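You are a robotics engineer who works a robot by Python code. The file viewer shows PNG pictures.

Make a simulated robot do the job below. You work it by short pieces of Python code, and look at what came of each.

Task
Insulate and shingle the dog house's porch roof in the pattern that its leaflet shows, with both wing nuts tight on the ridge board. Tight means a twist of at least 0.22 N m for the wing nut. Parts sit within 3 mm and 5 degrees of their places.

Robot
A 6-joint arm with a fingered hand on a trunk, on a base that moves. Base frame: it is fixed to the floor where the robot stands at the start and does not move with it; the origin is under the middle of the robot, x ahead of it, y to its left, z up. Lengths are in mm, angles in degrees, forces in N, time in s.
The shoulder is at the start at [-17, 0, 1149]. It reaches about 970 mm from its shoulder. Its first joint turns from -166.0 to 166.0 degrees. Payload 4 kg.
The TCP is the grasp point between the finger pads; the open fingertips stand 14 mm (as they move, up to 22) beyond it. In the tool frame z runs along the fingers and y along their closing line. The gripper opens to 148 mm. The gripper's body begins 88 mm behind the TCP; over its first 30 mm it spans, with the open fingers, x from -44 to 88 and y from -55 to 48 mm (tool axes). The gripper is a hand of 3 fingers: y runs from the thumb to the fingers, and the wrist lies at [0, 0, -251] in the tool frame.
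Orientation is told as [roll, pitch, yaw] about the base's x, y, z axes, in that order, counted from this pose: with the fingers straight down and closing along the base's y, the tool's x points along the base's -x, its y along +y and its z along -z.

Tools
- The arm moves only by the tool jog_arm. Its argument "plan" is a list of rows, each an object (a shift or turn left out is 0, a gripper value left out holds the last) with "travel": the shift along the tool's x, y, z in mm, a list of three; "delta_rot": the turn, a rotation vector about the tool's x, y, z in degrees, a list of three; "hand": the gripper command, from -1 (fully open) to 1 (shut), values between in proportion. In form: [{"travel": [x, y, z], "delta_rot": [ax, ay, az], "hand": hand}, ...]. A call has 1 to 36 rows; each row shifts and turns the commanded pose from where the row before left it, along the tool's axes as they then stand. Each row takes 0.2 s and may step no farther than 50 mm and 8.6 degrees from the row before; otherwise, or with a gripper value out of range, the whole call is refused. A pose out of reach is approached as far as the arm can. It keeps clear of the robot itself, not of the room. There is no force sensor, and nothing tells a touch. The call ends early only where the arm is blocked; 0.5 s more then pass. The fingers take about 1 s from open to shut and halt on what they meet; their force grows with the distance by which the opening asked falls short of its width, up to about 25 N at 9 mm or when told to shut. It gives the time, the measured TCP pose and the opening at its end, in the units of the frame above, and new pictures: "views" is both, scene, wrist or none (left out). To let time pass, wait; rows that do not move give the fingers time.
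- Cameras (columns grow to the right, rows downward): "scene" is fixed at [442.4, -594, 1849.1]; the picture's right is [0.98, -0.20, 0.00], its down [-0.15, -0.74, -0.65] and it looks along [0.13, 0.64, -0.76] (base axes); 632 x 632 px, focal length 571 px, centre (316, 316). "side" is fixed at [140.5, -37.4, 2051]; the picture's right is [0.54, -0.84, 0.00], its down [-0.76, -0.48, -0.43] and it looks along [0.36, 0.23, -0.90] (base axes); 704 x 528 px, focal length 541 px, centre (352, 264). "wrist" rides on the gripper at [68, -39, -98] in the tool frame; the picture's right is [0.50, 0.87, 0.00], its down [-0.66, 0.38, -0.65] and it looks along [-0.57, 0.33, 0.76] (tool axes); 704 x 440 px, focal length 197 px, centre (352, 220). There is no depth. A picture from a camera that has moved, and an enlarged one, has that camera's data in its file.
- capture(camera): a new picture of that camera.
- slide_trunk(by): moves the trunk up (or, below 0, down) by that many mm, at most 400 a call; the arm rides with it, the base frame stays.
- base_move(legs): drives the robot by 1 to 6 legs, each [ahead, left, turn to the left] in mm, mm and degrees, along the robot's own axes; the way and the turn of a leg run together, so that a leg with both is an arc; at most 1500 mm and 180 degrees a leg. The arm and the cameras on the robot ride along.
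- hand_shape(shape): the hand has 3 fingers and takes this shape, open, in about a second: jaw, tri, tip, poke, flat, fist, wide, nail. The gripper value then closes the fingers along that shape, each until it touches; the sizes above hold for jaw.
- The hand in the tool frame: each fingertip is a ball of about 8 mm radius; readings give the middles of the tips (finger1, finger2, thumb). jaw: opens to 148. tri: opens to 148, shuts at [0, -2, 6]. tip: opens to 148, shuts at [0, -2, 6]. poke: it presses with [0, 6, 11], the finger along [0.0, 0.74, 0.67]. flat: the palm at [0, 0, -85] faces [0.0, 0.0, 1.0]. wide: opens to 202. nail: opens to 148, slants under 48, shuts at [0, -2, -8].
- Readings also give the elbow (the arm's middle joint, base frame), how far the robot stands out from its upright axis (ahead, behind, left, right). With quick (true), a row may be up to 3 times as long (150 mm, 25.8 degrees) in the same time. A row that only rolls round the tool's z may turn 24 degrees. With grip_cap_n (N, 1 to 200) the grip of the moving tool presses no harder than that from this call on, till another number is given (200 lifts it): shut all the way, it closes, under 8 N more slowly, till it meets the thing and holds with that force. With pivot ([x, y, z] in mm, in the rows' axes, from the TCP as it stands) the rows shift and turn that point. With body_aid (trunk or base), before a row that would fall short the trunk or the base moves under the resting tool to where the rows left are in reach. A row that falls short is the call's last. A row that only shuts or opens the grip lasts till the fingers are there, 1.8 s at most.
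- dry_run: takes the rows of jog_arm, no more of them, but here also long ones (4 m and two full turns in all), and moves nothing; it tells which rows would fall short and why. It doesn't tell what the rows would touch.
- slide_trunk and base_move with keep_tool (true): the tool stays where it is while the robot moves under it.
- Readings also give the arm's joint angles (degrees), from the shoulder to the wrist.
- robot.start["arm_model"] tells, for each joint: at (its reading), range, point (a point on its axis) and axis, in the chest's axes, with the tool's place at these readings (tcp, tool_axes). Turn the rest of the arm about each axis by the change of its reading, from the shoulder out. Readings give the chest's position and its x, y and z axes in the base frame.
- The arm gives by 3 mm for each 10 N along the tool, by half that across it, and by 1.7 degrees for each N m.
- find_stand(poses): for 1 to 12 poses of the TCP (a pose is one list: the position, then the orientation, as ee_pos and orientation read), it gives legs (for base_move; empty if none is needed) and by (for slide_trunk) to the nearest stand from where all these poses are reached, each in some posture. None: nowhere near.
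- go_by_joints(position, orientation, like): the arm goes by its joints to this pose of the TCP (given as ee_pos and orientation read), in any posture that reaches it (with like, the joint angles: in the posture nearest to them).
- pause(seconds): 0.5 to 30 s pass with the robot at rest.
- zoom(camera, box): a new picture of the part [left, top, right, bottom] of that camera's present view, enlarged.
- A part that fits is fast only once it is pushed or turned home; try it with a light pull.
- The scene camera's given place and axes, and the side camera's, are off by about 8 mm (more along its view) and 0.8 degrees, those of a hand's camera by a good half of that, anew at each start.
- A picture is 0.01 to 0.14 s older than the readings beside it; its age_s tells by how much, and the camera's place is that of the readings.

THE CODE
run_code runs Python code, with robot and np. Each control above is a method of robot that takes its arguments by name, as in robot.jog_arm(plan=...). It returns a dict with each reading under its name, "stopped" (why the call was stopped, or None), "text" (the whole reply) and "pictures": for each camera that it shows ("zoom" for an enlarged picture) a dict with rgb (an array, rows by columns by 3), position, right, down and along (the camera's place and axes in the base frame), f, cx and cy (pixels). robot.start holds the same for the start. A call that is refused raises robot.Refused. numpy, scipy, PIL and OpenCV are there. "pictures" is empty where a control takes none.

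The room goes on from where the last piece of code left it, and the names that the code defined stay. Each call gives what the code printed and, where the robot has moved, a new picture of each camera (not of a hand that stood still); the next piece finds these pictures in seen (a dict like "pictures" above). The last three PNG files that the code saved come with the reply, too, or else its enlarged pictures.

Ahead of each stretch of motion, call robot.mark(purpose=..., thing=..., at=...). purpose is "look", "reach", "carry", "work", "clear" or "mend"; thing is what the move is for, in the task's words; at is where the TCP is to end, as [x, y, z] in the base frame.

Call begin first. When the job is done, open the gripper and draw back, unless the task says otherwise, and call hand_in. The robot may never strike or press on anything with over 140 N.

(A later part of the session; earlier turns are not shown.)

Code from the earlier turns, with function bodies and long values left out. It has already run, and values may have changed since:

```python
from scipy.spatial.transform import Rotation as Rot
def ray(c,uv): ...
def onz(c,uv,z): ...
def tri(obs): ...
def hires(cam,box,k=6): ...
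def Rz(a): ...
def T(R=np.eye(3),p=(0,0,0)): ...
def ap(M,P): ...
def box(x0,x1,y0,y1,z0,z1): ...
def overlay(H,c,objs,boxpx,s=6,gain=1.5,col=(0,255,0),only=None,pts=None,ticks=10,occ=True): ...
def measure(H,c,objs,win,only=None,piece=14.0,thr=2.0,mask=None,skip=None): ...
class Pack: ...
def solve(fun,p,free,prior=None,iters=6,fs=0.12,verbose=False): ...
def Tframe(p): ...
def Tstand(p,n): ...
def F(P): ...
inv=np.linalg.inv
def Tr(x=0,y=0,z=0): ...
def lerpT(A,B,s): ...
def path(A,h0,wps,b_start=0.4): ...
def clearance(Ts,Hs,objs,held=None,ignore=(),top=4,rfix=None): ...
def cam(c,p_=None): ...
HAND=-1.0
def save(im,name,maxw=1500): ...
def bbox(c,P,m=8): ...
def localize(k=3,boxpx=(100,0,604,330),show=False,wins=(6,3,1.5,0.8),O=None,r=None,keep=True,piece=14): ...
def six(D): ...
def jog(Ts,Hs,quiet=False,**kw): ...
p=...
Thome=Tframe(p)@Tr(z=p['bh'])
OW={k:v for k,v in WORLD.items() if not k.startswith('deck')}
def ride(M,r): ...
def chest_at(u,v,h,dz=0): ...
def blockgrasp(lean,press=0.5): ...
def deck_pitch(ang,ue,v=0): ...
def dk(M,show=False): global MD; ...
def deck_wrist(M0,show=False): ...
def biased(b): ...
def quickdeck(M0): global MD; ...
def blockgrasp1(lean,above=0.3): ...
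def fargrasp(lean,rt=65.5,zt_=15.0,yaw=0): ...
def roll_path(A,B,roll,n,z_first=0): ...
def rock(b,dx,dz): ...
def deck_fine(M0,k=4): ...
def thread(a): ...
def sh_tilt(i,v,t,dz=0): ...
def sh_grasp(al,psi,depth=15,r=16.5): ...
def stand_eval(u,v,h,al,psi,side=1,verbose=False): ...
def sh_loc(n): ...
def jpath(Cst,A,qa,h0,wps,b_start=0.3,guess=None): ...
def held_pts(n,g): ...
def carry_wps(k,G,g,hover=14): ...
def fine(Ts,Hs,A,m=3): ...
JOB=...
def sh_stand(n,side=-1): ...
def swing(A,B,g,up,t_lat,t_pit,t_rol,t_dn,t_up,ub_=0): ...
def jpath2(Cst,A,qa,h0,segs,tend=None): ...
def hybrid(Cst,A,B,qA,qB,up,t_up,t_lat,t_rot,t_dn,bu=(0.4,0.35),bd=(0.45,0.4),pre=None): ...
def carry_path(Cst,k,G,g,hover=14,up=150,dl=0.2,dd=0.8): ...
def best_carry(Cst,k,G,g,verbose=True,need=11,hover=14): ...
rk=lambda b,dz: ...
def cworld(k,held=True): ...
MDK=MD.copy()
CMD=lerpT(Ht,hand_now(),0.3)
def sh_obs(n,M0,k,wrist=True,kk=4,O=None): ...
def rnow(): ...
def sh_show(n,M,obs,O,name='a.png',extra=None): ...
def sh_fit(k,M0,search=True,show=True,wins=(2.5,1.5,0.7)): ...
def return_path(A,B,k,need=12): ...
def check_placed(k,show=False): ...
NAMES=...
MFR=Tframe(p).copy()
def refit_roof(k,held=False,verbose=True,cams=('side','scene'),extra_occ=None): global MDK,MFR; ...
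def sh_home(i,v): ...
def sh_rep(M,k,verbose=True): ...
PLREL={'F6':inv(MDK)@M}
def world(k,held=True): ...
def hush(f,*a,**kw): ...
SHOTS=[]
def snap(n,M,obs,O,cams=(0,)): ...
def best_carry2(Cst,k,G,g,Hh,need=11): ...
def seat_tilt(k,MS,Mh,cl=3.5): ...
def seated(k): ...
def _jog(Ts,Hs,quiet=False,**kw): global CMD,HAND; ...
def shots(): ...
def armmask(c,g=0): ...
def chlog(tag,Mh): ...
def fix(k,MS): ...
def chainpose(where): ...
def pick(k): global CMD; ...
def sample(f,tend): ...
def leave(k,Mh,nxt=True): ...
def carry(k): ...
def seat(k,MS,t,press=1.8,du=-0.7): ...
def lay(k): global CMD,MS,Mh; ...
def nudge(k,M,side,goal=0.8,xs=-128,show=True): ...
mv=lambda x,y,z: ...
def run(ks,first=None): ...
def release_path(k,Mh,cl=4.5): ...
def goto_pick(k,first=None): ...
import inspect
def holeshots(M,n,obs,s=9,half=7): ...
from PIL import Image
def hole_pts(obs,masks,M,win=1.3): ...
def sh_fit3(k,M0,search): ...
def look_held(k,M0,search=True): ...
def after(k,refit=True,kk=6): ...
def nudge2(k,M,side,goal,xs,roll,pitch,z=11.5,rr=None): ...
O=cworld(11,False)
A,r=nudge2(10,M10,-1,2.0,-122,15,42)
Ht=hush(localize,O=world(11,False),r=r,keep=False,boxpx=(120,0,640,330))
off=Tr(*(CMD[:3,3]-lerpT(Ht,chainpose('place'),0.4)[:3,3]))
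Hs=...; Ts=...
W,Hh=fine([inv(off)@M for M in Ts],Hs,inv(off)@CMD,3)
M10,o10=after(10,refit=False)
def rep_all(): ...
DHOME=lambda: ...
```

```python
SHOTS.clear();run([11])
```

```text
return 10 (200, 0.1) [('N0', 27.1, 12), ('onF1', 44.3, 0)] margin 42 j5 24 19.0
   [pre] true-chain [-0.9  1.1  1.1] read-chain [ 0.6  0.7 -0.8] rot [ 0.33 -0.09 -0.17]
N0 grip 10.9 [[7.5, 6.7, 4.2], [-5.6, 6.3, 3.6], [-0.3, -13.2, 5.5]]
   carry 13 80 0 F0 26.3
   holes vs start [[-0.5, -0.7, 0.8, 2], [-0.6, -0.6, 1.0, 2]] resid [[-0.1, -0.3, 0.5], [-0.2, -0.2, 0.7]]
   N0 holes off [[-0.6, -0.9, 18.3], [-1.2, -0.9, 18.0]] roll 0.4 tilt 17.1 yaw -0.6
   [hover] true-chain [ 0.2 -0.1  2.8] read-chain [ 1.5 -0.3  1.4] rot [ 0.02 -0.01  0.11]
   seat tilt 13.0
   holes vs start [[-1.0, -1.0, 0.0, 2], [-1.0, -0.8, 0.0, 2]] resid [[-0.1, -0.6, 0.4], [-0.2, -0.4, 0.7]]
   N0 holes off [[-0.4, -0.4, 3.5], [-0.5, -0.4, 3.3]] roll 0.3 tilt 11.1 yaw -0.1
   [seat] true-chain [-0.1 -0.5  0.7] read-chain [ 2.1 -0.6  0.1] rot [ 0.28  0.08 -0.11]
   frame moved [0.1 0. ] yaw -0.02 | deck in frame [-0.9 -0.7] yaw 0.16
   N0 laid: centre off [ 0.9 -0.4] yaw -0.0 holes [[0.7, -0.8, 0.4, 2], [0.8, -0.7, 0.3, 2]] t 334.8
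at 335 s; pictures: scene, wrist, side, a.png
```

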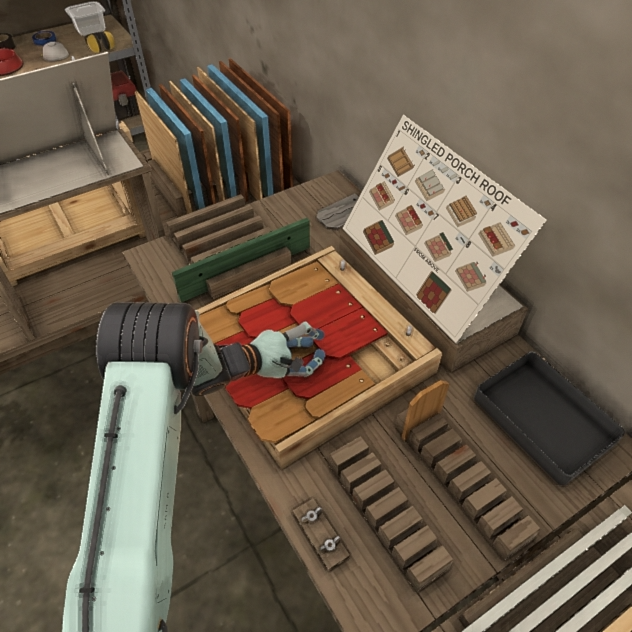

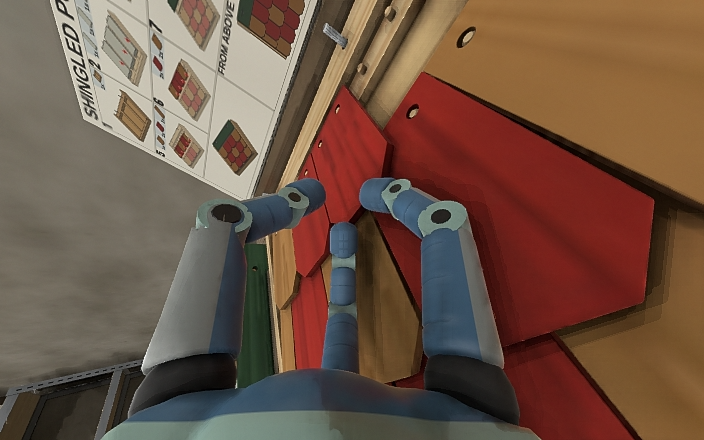

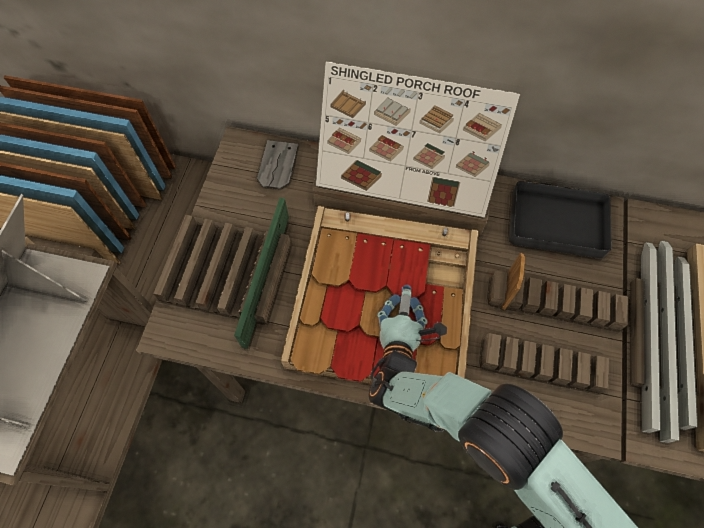

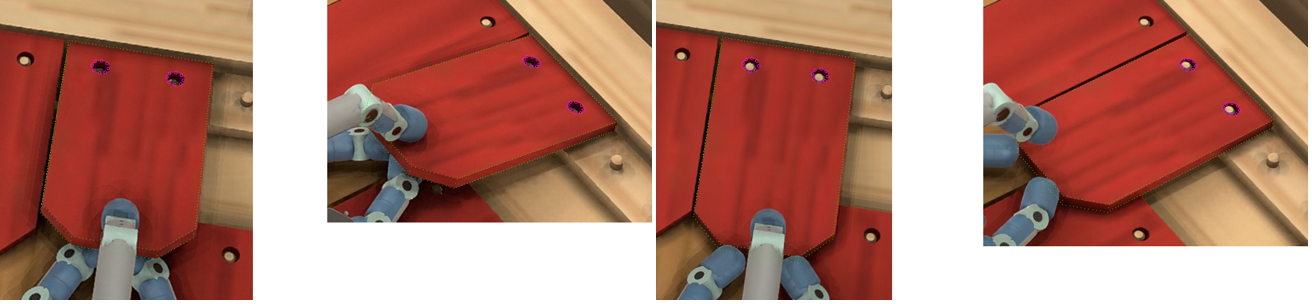

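```python
SHOTS.clear();run([12])
```

```text
return 11 (200, 0.1) [('F0', 25.1, 14), ('onN0', 30.9, 0)] margin 35 j5 56 23.0
   [pre] true-chain [0.5 0.2 2.1] read-chain [2.5 1.1 1.6] rot [ 0.08 -0.26  0.14]
F0 grip 9.8 [[12.1, 7.5, 5.6], [-7.8, 5.4, 7.0], [0.5, -16.2, 5.8]]
   carry 13 80 0 stud1 21.5
   holes vs start [[-0.7, -0.6, 0.7, 2], [-0.5, -0.5, 1.0, 2]] resid [[-0.5, -0.3, 0.4], [-0.2, -0.2, 0.7]]
   F0 holes off [[0.6, -1.7, 26.2], [0.3, -1.7, 27.3]] roll -1.5 tilt 16.5 yaw -0.7
   [hover] true-chain [1.2 1.1 2.9] read-chain [2.2 2.  1.9] rot [ 0.18  0.19 -0.  ]
   seat tilt 14.0
   holes vs start [[-0.5, -0.3, 0.2, 2], [-0.2, -0.2, 0.1, 2]] resid [[-0.1, 0.1, 0.1], [0.1, 0.1, 0.2]]
   F0 holes off [[0.1, -0.3, 4.2], [0.3, -0.3, 4.0]] roll 0.2 tilt 12.3 yaw 0.2
   [seat] true-chain [1.1 0.4 1.2] read-chain [ 2.5 -0.2  0.4] rot [0.15 0.2  0.22]
   frame moved [0. 0.] yaw -0.02 | deck in frame [-0.7 -0.8] yaw 0.18
   F0 laid: centre off [ 0.6 -0.7] yaw -0.0 holes [[0.5, -0.6, 0.4, 2], [0.6, -0.5, 0.3, 2]] t 345.6
at 346 s; pictures: scene, wrist, side, a.png
```

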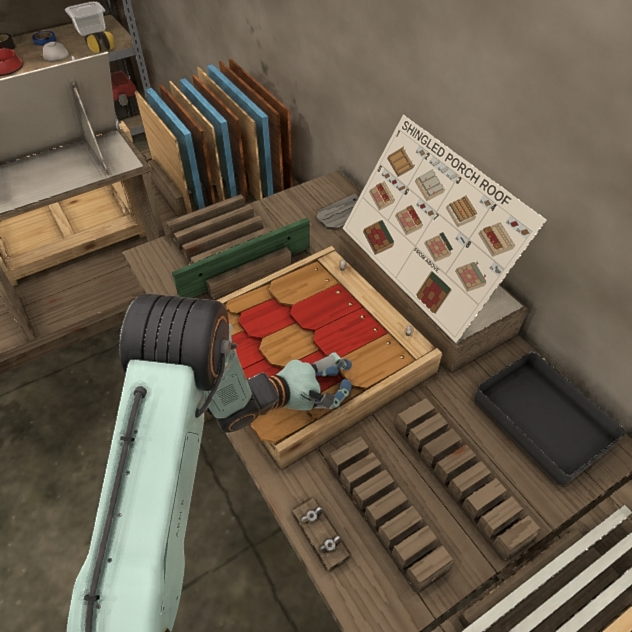

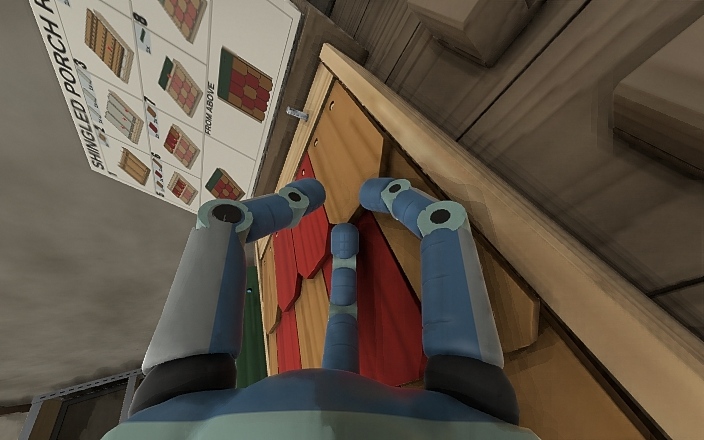

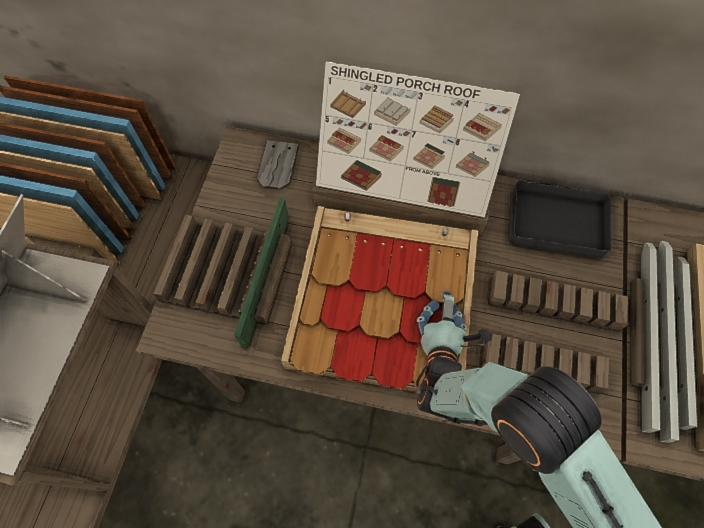

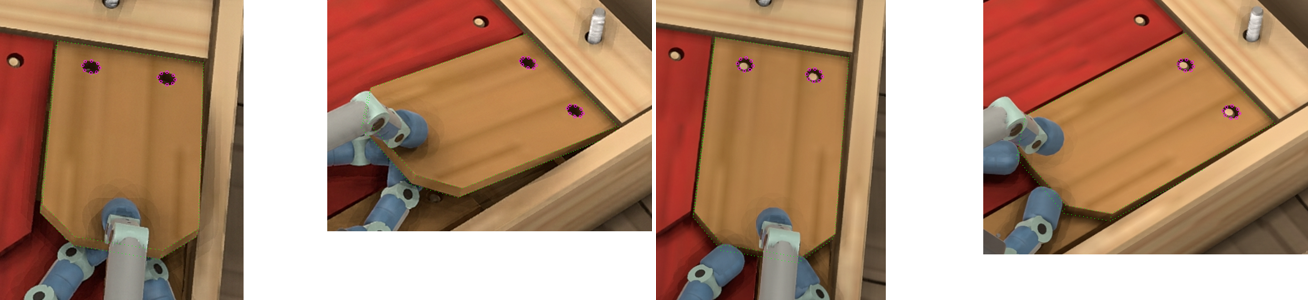

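```python
H=hires('side',(315,55,525,220),k=6);Image.fromarray(H['img']).resize((1680,1320),Image.BICUBIC).save('a.png')
H=hires('scene',(160,185,350,320),k=6);Image.fromarray((255*(H['img']/255.)**0.8).astype(np.uint8)).resize((1520,1080),Image.BICUBIC).save('b.png')
H=hires('side',(200,185,340,375),k=6);Image.fromarray((255*(H['img']/255.)**0.8).astype(np.uint8)).resize((980,1330),Image.BICUBIC).save('c.png')
print({a:round(float(b),2) for a,b in p.items() if a.startswith(('G','g'))}); print(list(OW))
```

```text
{'GL': 361.15, 'Gt': 14.04, 'Gw': 91.66, 'Gx': 309.88, 'Gy': 366.41, 'Ga': 19.97, 'Gl': 0.0}
['railL', 'railR', 'beamE', 'beamR', 'raf1', 'raf2', '_floor', 'foamA', 'foamB', 'foamC', 'N0', 'N1', 'N2', 'N3', 'N4', 'N5', 'F0', 'F1', 'F2', 'F3', 'F4', 'F5', 'F6', '_srN', '_srF', 'ridge', '_rk']
at 346 s; pictures: a.png, b.png, c.png
```

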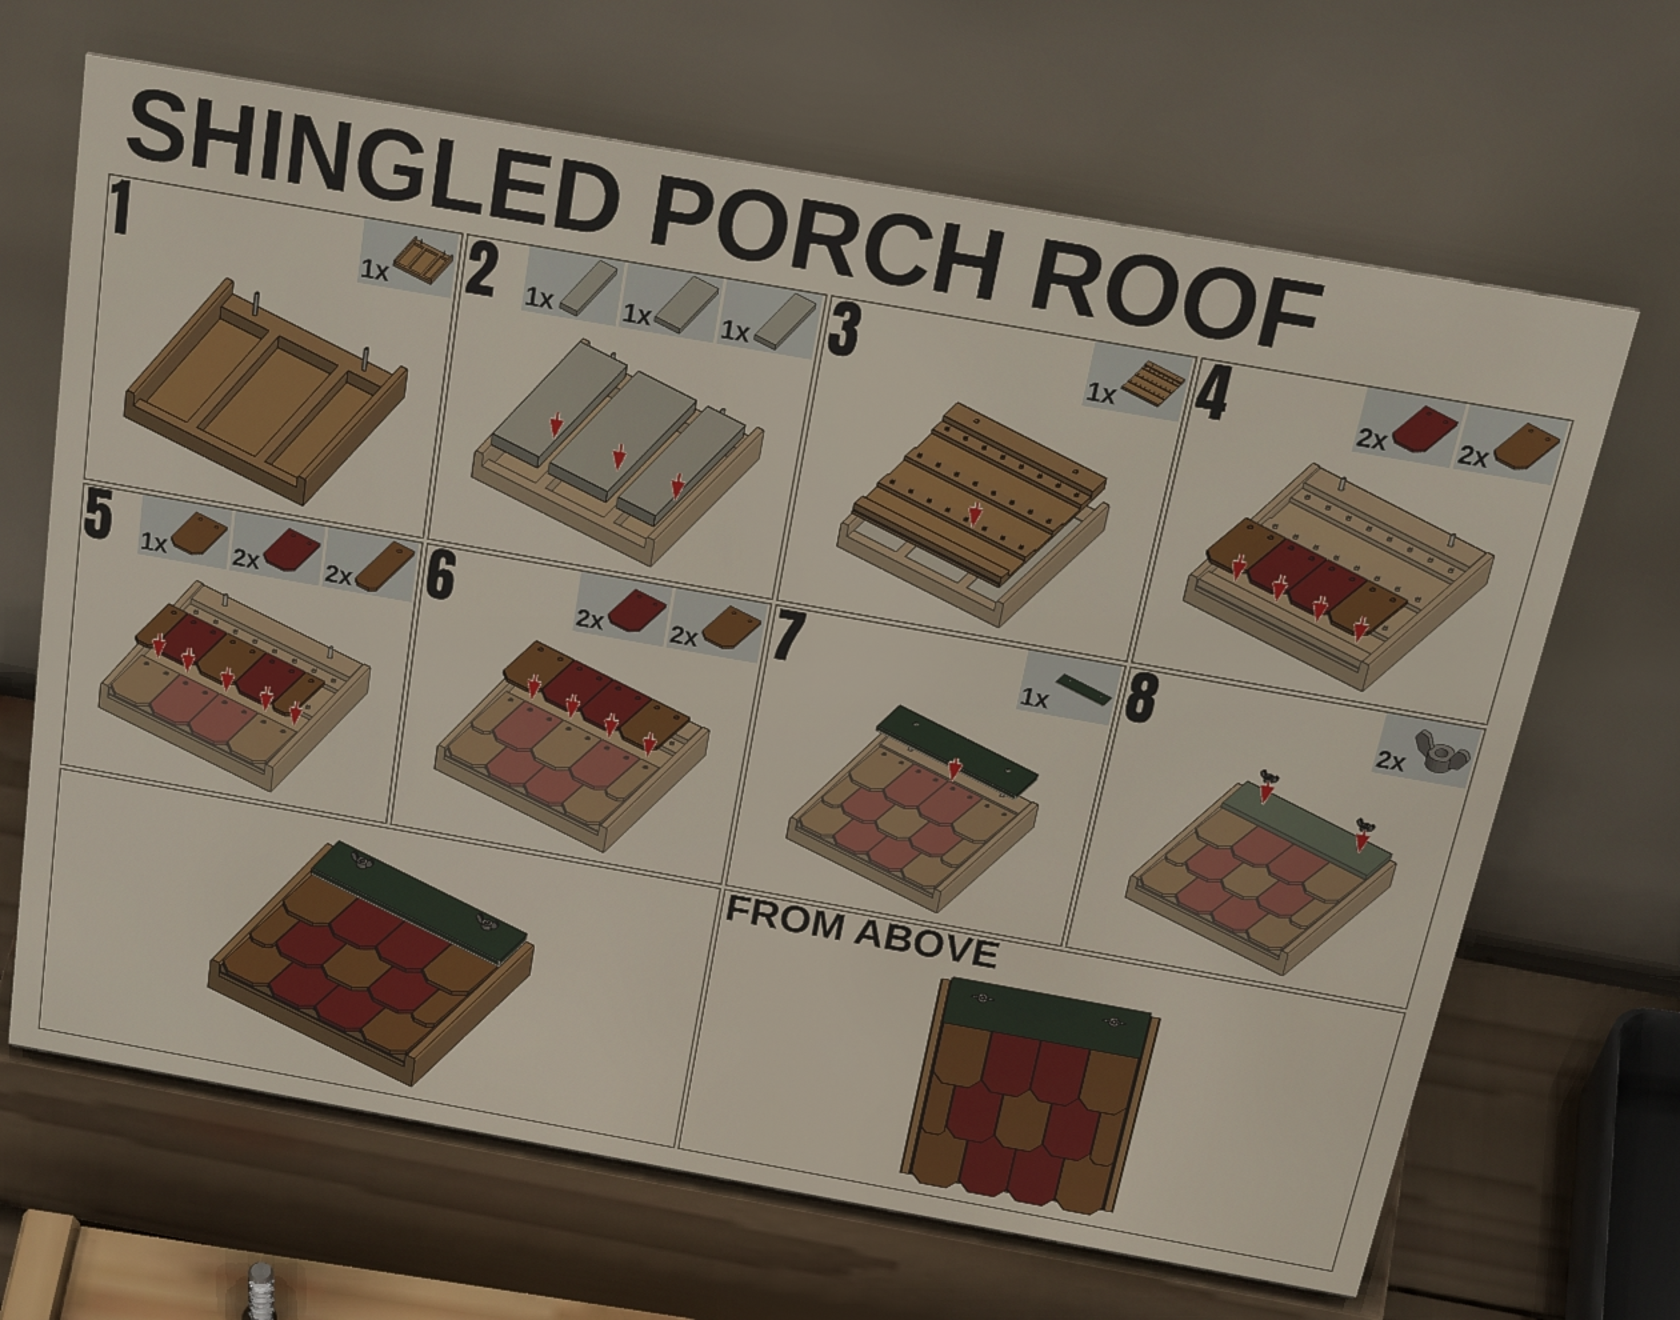

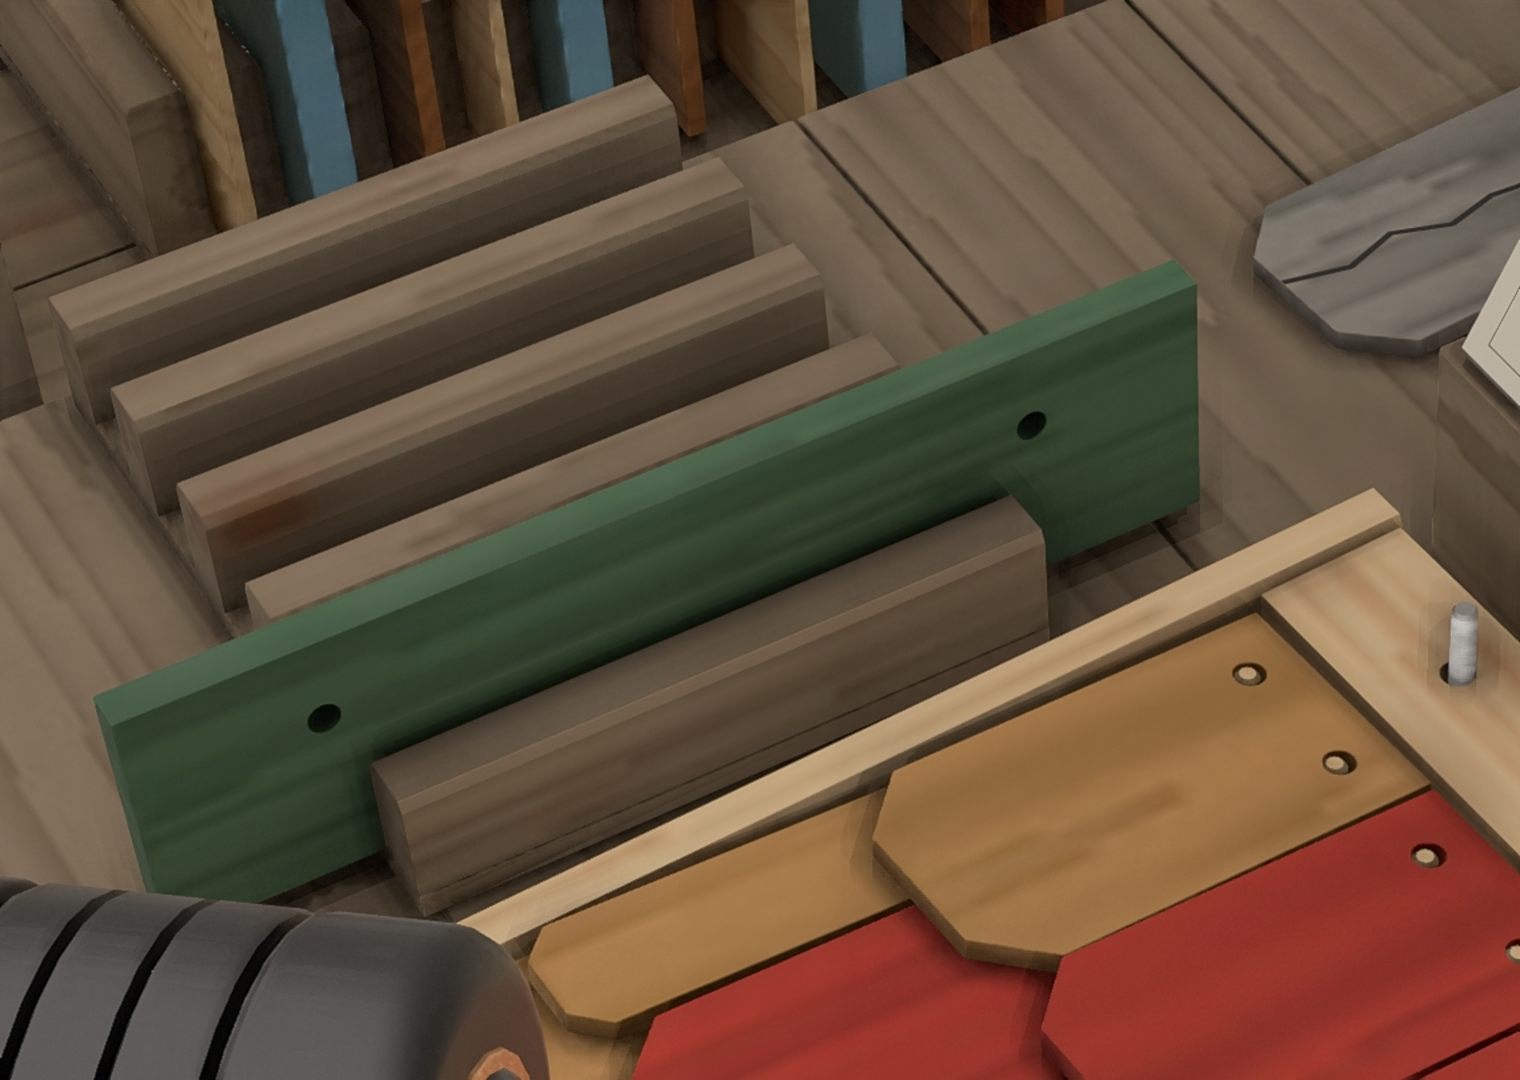

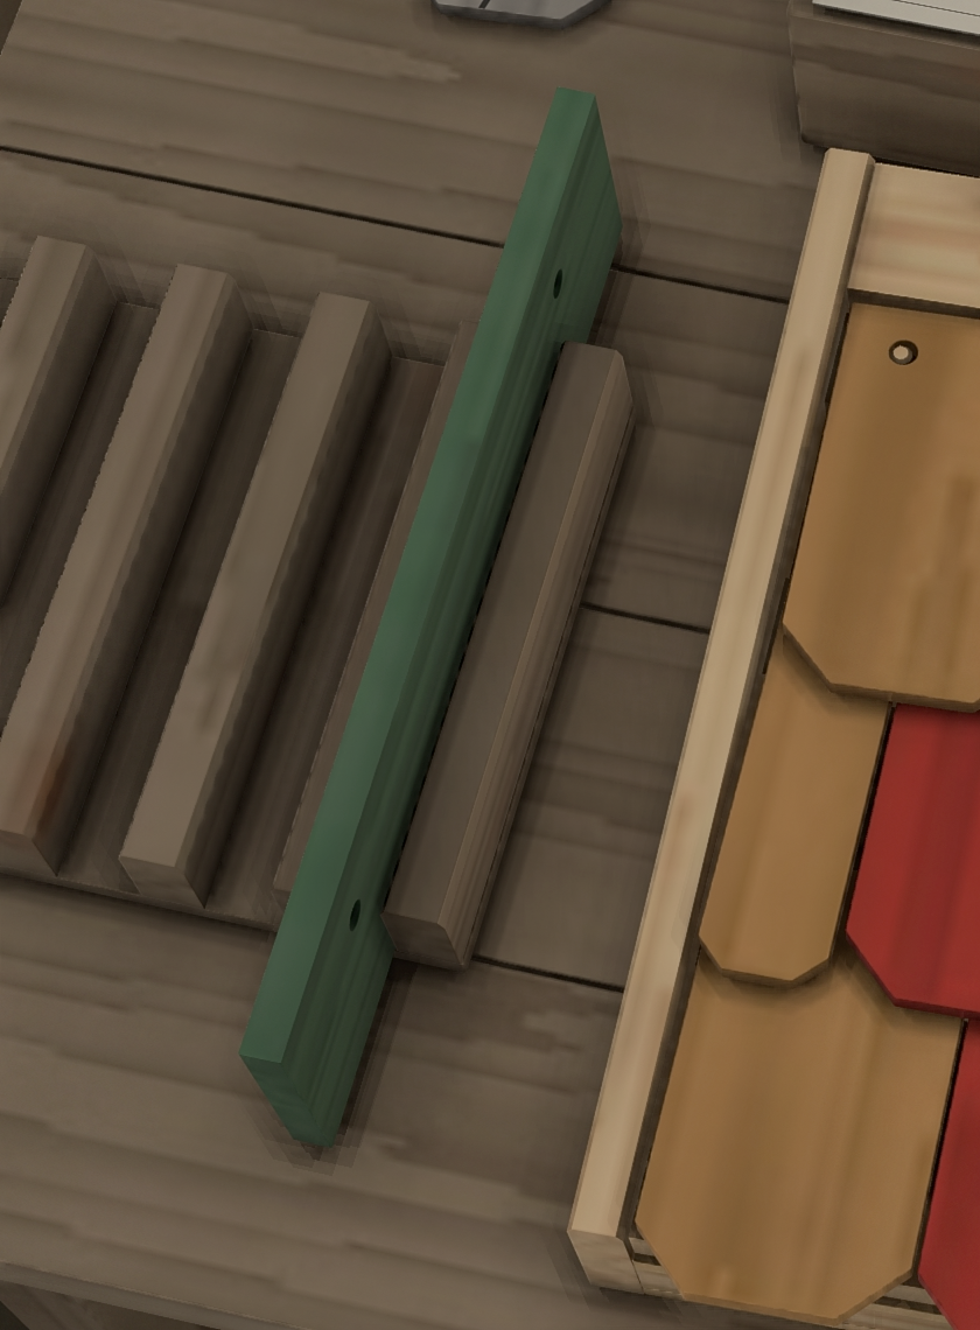

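```python
print(F(OW['_rk']).round(0));print(F(OW['ridge']).round(1));print({a:round(float(b),2) for a,b in p.items()})
```

```text
[[ 95. 265.  -8.]
 [322. 256.  -8.]
 [334. 537.  -8.]
 [107. 547.  -8.]
 [ 95. 265.  41.]
 [322. 256.  41.]
 [334. 537.  41.]
 [107. 547.  41.]]
[[ 27.9 293.2   0. ]
 [388.7 277.7   0. ]
 [389.3 291.8   0. ]
 [ 28.5 307.3   0. ]
 [ 27.9 293.2  91.7]
 [388.7 277.7  91.7]
 [389.3 291.8  91.7]
 [ 28.5 307.3  91.7]]
{'zt': 828.39, 'fx': 398.38, 'fy': 78.12, 'fa': 22.43, 'L': 399.79, 'W': 181.83, 'rt': 15.67, 'rh': 60.96, 'bh': 29.5, 'be': 24.9, 'br': 354.87, 'r1a': 55.01, 'r1b': 76.98, 'r2a': -96.96, 'r2b': -75.02, 'fh': -1.0, 'su': 376.7, 'sv': 120.0, 'sz': 85.0, 'FL': 326.75, 'Ft': 29.01, 'FwA': 102.25, 'FwB': 126.87, 'FwC': 81.96, 'Ax': 274.48, 'Ay': 514.35, 'Aa': 19.97, 'Al': 0.0, 'Bx': 292.46, 'By': 464.56, 'Ba': 19.98, 'Bl': 0.0, 'Cx': 310.84, 'Cy': 414.99, 'Ca': 19.97, 'Cl': 0.0, 'GL': 361.15, 'Gt': 14.04, 'Gw': 91.66, 'Gx': 309.88, 'Gy': 366.41, 'Ga': 19.97, 'Gl': 0.0, 'Dx': 217.62, 'Dy': 564.91, 'Da': 20.08, 'Dl': 0.03, 'dW': 180.81, 'dt': 9.3, 'dr': 347.62, 'dL': 399.65, 'drh': 28.23, 'de0': 2.5, 'de1': 34.8, 'deh0': 27.62, 'deh1': 24.43, 'di': 0.0, 'db0': 96.31, 'dbp': 104.93, 'dbw': 38.04, 'dbh0': 19.89, 'dbh1': 16.82, 'sw': 43.55, 'sh': 21.1, 'sc': 19.34, 'sd': 19.99, 'sch': 9.45, 'sdh': 10.04, 'sL': 149.76, 'st': 7.88, 'side0': 1.07, 'side1': 0.79, 'side2': -0.03, 'side3': -0.03, 'side4': -0.16, 'side5': -0.15, 'scene0': 0.88, 'scene1': 2.21, 'scene2': -2.66, 'scene3': -0.53, 'scene4': 0.18, 'scene5': 0.4, 'wrist0': 5.12, 'wrist1': -0.5, 'wrist2': -1.89, 'wrist3': 0.22, 'wrist4': 0.17, 'wrist5': -0.12, 'N0x': 610.54, 'N0y': -137.7, 'N0a': 19.97, 'N0l': 0.0, 'N1x': 624.24, 'N1y': -175.24, 'N1a': 19.96, 'N1l': 0.0, 'N2x': 637.91, 'N2y':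 -212.83, 'N2a': 19.98, 'N2l': 0.0, 'N3x': 651.47, 'N3y': -250.39, 'N3a': 20.0, 'N3l': 0.0, 'N4x': 665.21, 'N4y': -287.95, 'N4a': 20.01, 'N4l': 0.0, 'N5x': 678.78, 'N5y': -325.53, 'N5a': 19.96, 'N5l': 0.0, 'F0x': 760.9, 'F0y': -83.07, 'F0a': 19.98, 'F0l': 0.0, 'F1x': 774.45, 'F1y': -120.67, 'F1a': 20.0, 'F1l': 0.0, 'F2x': 788.07, 'F2y': -158.23, 'F2a': 19.96, 'F2l': 0.0, 'F3x': 801.81, 'F3y': -195.76, 'F3a': 20.02, 'F3l': 0.0, 'F4x': 815.45, 'F4y': -233.33, 'F4a': 20.04, 'F4l': 0.0, 'F5x': 829.01, 'F5y': -270.92, 'F5a': 20.01, 'F5l': 0.0, 'F6x': 842.75, 'F6y': -308.49, 'F6a': 19.93, 'F6l': 0.0, 'sra': 20.42, 'srNx': 607.7, 'srNy': -133.28, 'srFx': 755.82, 'srFy': -77.71, 'Wo': 200.0, 'ft': 8.33, 'ch': 4.02, 'cw': 1.94, 'dipr': 78.72, 'dipz': -13.49, 'dipw': 8.41, 'pipr': 67.05, 'pipz': -44.91, 'pipw': 8.71}
at 346 s; pictures: none, as the robot has not moved
```

```python
H=hires('side',(0,170,300,420),k=5);Image.fromarray((255*(H['img']/255.)**0.75).astype(np.uint8)).resize((1800,1500),Image.BICUBIC).save('a.png')
H=hires('scene',(0,100,300,350),k=5);Image.fromarray((255*(H['img']/255.)**0.75).astype(np.uint8)).resize((1800,1500),Image.BICUBIC).save('b.png')
```

```text
at 346 s; pictures: a.png, b.png
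```

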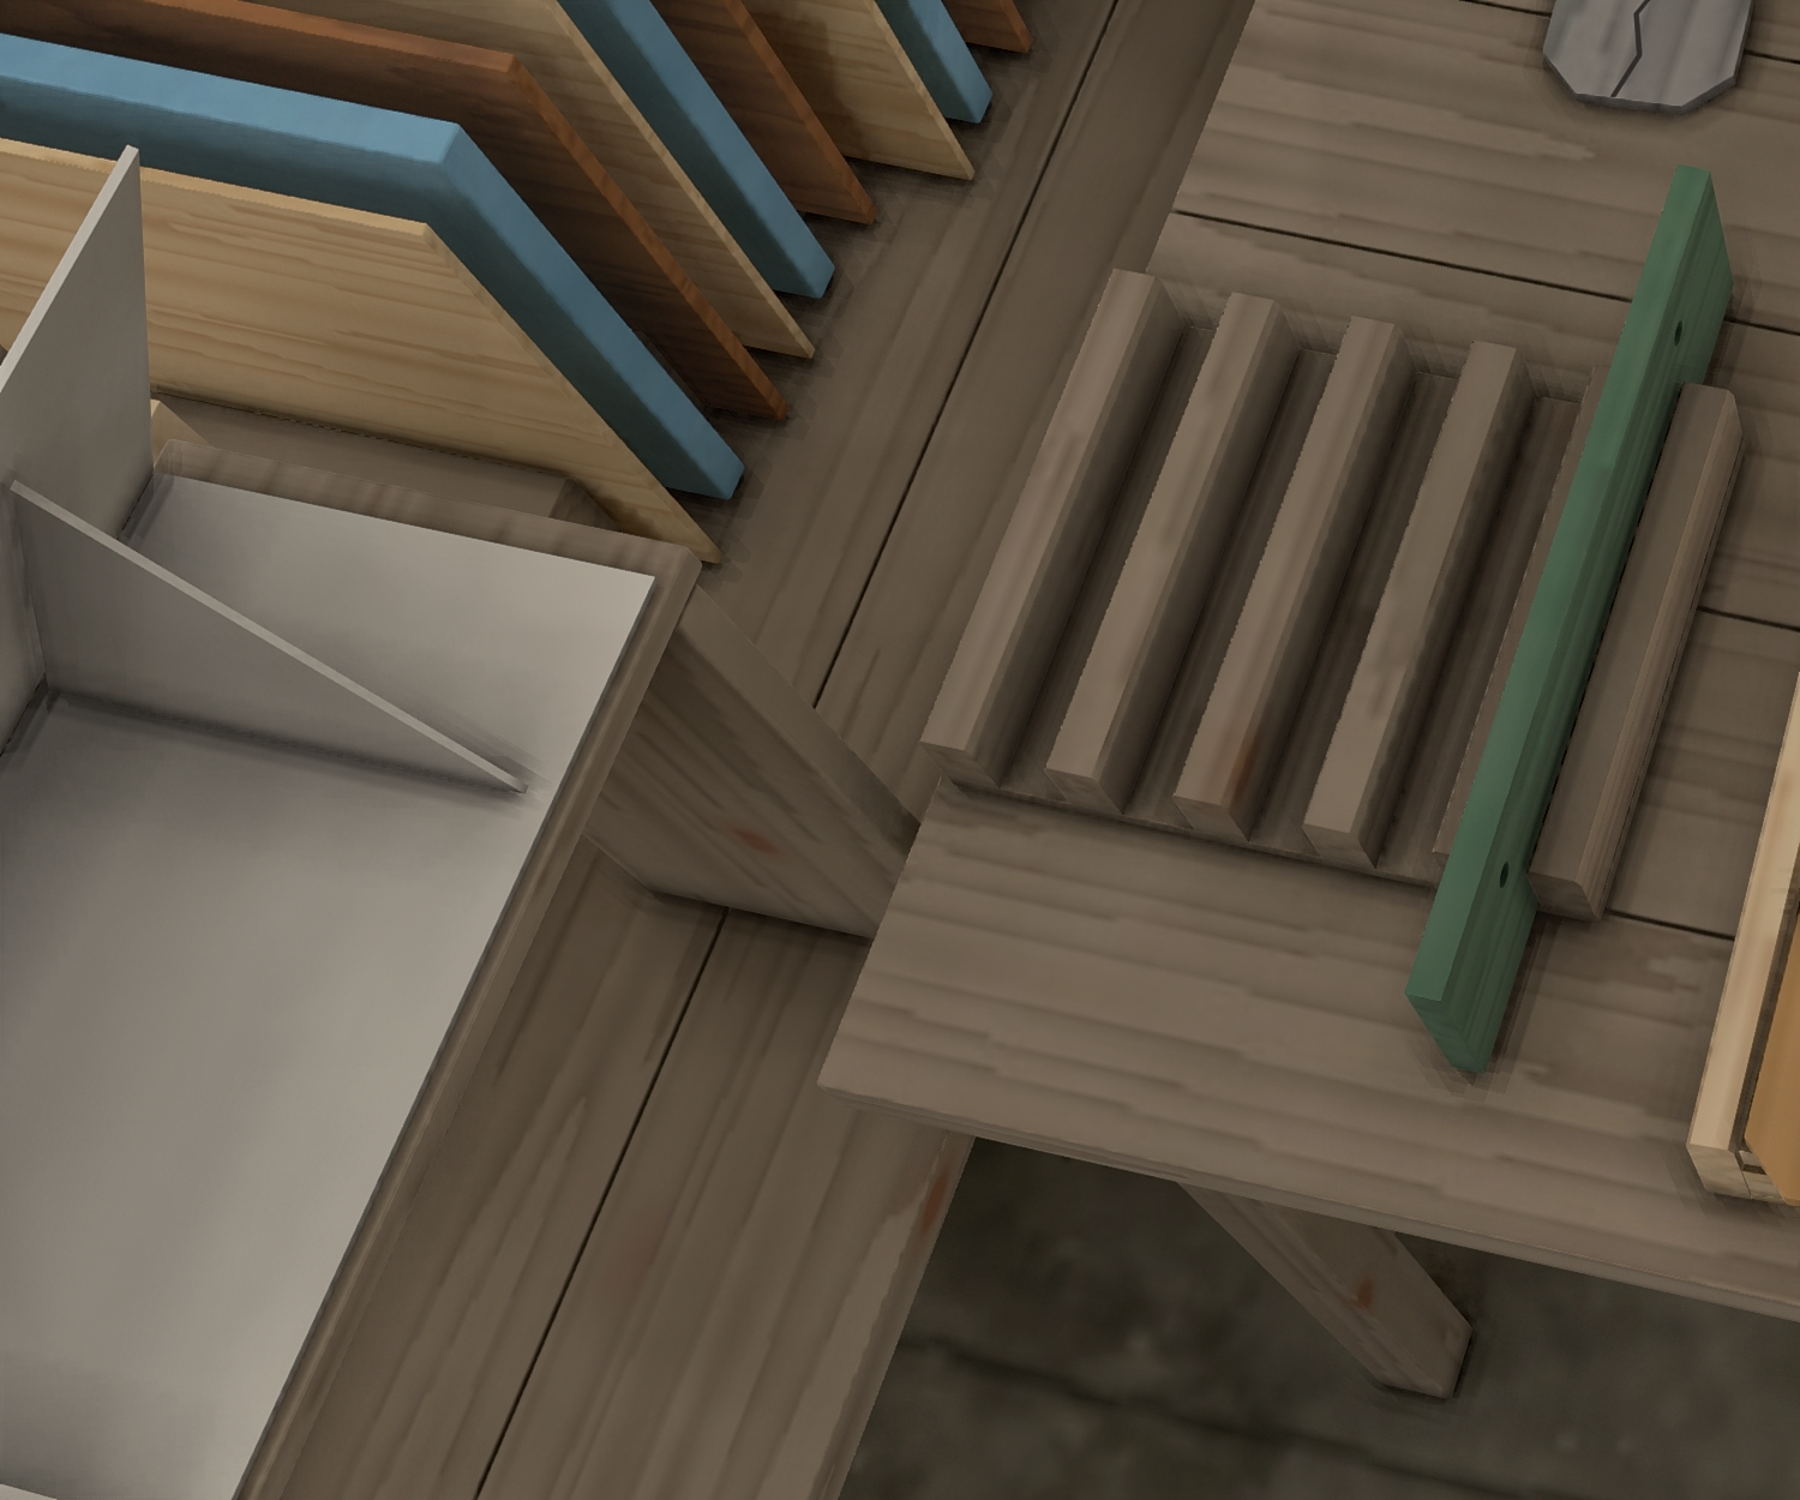

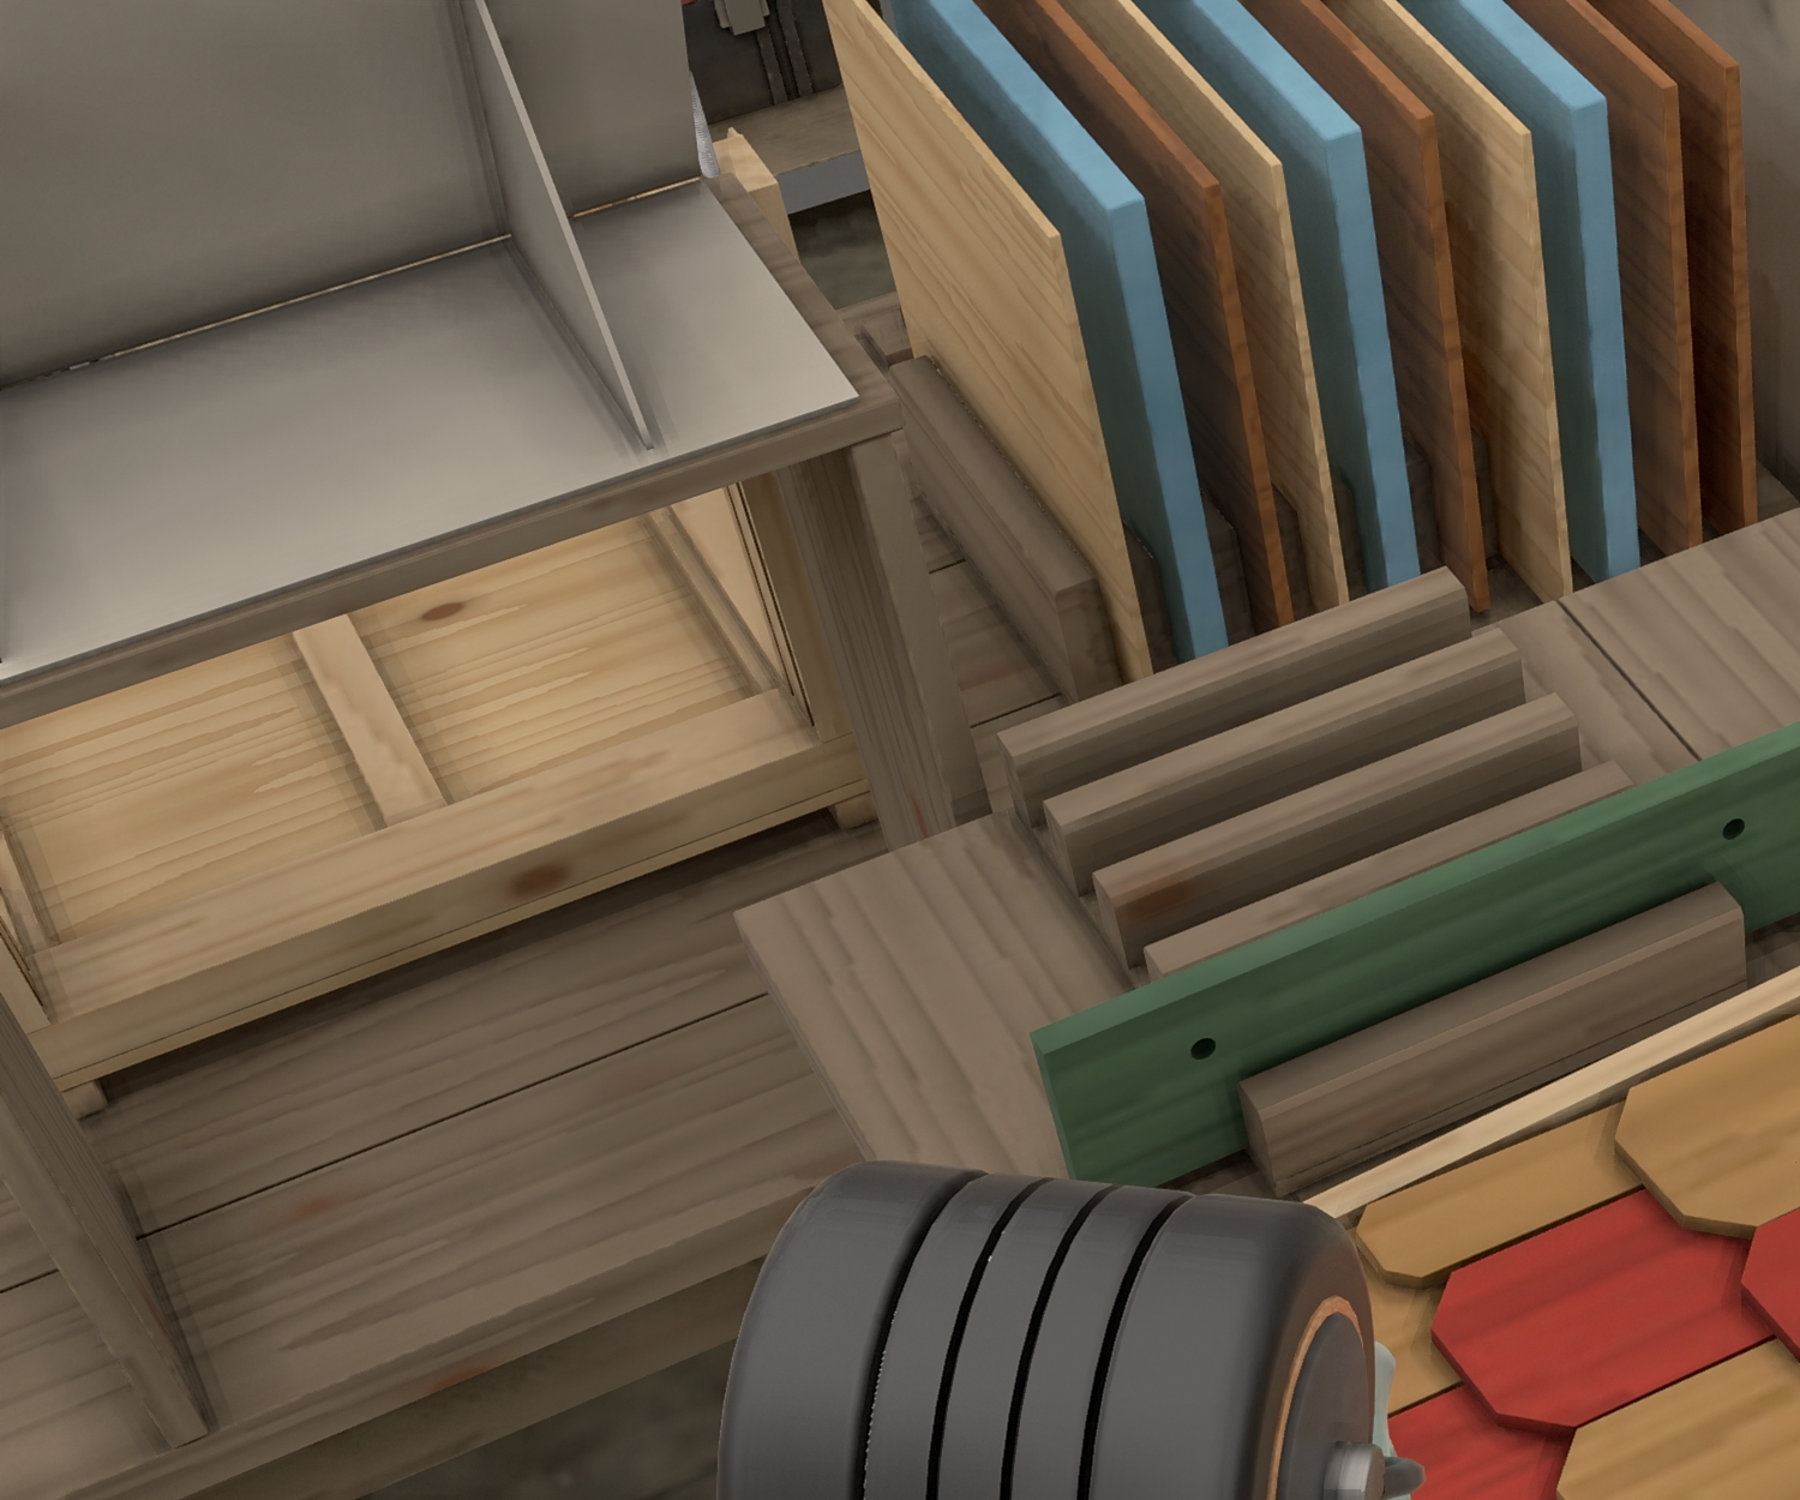

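```python
cs,cc=cam('side'),cam('scene')
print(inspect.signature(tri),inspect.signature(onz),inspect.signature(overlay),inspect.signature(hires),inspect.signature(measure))
sd_=lambda x,y:np.array([x/6,170+y/6]);sc_=lambda x,y:np.array([x/6,100+y/6])
def tri2(a,b):
    r1,r2=ray(cs,a),ray(cc,b);o1,o2=cs['p'] if 'p' in cs else cs['pos'],cc['p'] if 'p' in cc else cc['pos']
    t=np.linalg.lstsq(np.c_[r1,-r2],o2-o1,rcond=None)[0];P,Q=o1+t[0]*r1,o2+t[1]*r2;return F((P+Q)/2).round(1),round(float(np.linalg.norm(P-Q)),1)
print(cs.keys())
print('shelf corner',tri2(sd_(655,577),sc_(858,398)))
print('table corner',tri2(sd_(820,1082),sc_(735,912)))
print('slat6 near L',tri2(sd_(921,742),sc_(997,735)),'slat5',tri2(sd_(1046,768),sc_(1044,802)),'slat4',tri2(sd_(1174,794),sc_(1094,872)),'slat3',tri2(sd_(1303,825),sc_(1145,947)),'slat1',tri2(sd_(1530,872),sc_(1240,1082)))
print('far',tri2(sd_(1114,268),sc_(1445,567)),tri2(sd_(1231,292),sc_(1500,628)))
```

```text
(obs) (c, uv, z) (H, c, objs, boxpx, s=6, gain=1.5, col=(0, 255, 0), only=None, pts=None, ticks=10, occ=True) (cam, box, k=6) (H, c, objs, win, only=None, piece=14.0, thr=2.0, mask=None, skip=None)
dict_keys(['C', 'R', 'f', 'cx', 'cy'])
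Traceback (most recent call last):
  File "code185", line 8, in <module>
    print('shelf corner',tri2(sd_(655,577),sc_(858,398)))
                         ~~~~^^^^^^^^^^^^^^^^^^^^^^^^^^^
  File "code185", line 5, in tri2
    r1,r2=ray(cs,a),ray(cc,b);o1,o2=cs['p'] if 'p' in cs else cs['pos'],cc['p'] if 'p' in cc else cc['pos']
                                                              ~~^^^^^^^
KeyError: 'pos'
at 346 s; pictures: none, as the robot has not moved
```

```python
def tri2(a,b):
    r1,r2=ray(cs,a),ray(cc,b);o1,o2=cs['C'],cc['C']
    t=np.linalg.lstsq(np.c_[r1,-r2],o2-o1,rcond=None)[0];P,Q=o1+t[0]*r1,o2+t[1]*r2;return F((P+Q)/2).round(1),round(float(np.linalg.norm(P-Q)),1)
print('shelf corner',tri2(sd_(655,577),sc_(858,398)))
print('table corner',tri2(sd_(820,1082),sc_(735,912)))
print('slat6 near L',tri2(sd_(921,742),sc_(997,735)),'slat5',tri2(sd_(1046,768),sc_(1044,802)),'slat4',tri2(sd_(1174,794),sc_(1094,872)),'slat3',tri2(sd_(1303,825),sc_(1145,947)),'slat1',tri2(sd_(1530,872),sc_(1240,1082)))
print('far',tri2(sd_(1114,268),sc_(1445,567)),tri2(sd_(1231,292),sc_(1500,628)))
TG=Tstand(p,'G');Gi=inv(TG)
for nm,pt in (('s6R',(966,750)),('s5R',(1091,777)),('s4R',(1222,805)),('s3R',(1350,833)),('s1R',(1580,882)),('s2L',(1436,850)),('s6L',(921,742)),('s5L',(1046,768)),('s4L',(1174,794)),('s3L',(1303,825)),('s1L',(1530,872))):
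    print(nm,ap(Gi,onz(cs,sd_(*pt),p['zt']+41)).round(1))
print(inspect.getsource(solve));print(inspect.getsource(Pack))
```

```text
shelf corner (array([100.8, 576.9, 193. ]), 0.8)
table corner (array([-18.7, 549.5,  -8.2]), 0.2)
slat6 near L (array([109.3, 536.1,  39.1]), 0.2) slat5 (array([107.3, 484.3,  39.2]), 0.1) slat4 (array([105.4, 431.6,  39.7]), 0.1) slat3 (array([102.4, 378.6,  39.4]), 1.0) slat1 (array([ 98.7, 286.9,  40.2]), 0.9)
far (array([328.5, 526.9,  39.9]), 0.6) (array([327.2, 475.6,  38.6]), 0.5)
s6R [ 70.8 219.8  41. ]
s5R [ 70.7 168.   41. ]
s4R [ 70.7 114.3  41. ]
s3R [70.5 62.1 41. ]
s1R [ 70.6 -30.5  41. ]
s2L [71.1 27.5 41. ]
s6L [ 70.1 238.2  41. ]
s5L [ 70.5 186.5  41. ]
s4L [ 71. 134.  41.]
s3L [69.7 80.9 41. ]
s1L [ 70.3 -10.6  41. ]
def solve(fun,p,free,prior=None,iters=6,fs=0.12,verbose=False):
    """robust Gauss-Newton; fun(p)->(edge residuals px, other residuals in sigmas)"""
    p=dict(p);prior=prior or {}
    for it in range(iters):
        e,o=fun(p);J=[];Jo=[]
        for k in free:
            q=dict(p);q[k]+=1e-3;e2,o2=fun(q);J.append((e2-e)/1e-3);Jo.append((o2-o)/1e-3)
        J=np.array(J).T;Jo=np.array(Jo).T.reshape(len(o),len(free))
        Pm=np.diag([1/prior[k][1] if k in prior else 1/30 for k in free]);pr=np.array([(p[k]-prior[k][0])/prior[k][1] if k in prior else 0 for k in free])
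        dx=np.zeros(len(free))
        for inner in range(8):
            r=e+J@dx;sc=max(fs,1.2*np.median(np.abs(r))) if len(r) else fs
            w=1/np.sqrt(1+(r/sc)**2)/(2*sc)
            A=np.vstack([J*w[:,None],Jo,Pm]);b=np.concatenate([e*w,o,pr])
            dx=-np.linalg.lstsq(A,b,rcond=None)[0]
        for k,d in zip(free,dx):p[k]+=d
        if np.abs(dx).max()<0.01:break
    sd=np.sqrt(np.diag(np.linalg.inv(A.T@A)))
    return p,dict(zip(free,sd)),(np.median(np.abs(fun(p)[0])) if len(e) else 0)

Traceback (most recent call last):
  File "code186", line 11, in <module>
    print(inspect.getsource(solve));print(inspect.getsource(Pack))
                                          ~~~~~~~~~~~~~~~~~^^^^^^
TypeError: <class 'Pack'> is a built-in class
at 346 s; pictures: none, as the robot has not moved
```

```python
print('shelf wood corner',tri2(sd_(694,548),sc_(900,398)))
print('panel top near/front',tri2(sd_(678,625),sc_(853,447)),'bottom far',tri2(sd_(700,587),sc_(897,435)))
for z in (-150,-175,-200): print(z,F(onz(cs,sd_(652,891),p['zt']+z)).round(0),F(onz(cs,sd_(872,938),p['zt']+z)).round(0))
SL=[(-31,-10.6),(8.5,27.5),(61.5,80.9),(114.3,134),(167,186.5),(219.5,238.5)]
def slats(q): return {'slat%d'%i:ap(TG,box(q['x0'],q['x1'],q['a%d'%i],q['b%d'%i],0,q['h'])) for i in range(6)}
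qs=dict(x0=71.,x1=290.5,h=39.5);qs.update({'a%d'%i:s[0] for i,s in enumerate(SL)});qs.update({'b%d'%i:s[1] for i,s in enumerate(SL)})
obs=[(hires(c,bbox(cam(c),OW['_rk'],14),k=5),cam(c)) for c in ('side','scene')];masks=[armmask(c) for H,c in obs]
for win in (1.5,0.8,0.5):
    O={'_ridge':OW['ridge'],**slats(qs)}
    Ks=[Pack(measure(H,c,O,win,piece=12,mask=masks[i])) for i,(H,c) in enumerate(obs)]
    qs,sd,med=solve(lambda q:(np.concatenate([K.res(c,slats(q)) for K,(H,c) in zip(Ks,obs)]),np.zeros(0)),qs,list(qs),{k_:(v_,2) for k_,v_ in qs.items()},iters=3,fs=0.06)
print({a:round(float(b),1) for a,b in qs.items()},med)
FT=Tframe(p);TA=FT@T(Rz(-2.45))
SHELF={'shelfP':ap(FT@Tr(116,563,0)@T(Rz(-2.45)),box(-22,0,0,300,-200,192)),'shelfT':ap(FT@Tr(116,563,0)@T(Rz(-2.45)),box(-800,0,0,300,170,193))}
TABLE={'table':ap(FT@Tr(-18.7,549.5,0)@T(Rz(-2.45)),box(0,750,-1110,0,-40,-8.4))}
O={**slats(qs),**SHELF,**TABLE,'ridge':OW['ridge']}
H=hires('side',(0,170,300,420),k=3);a=overlay(H,cs,O,[60,170,300,400],s=4,gain=1.5,ticks=0);H=hires('scene',(60,100,330,350),k=3);b=overlay(H,cc,O,[60,110,330,340],s=4,gain=1.5,ticks=0)
save(a,'a.png');save(b,'b.png')
```

```text
shelf wood corner (array([114.7, 568.1, 192.2]), 0.2)
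panel top near/front (array([ 91.7, 572.5, 175.1]), 0.3) bottom far (array([109. , 571.1, 173.8]), 2.9)
-150 [  82.  718. -150.] [  79.  614. -150.]
-175 [  89.  731. -175.] [  85.  626. -175.]
-200 [  96.  745. -200.] [  92.  637. -200.]
{'x0': 70.7, 'x1': 290.6, 'h': 40.0, 'a0': -30.2, 'a1': 8.5, 'a2': 62.5, 'a3': 113.7, 'a4': 168.6, 'a5': 220.9, 'b0': -9.9, 'b1': 29.1, 'b2': 81.6, 'b3': 134.4, 'b4': 187.3, 'b5': 239.4} 0.03475953446182676
at 346 s; pictures: a.png, b.png
```

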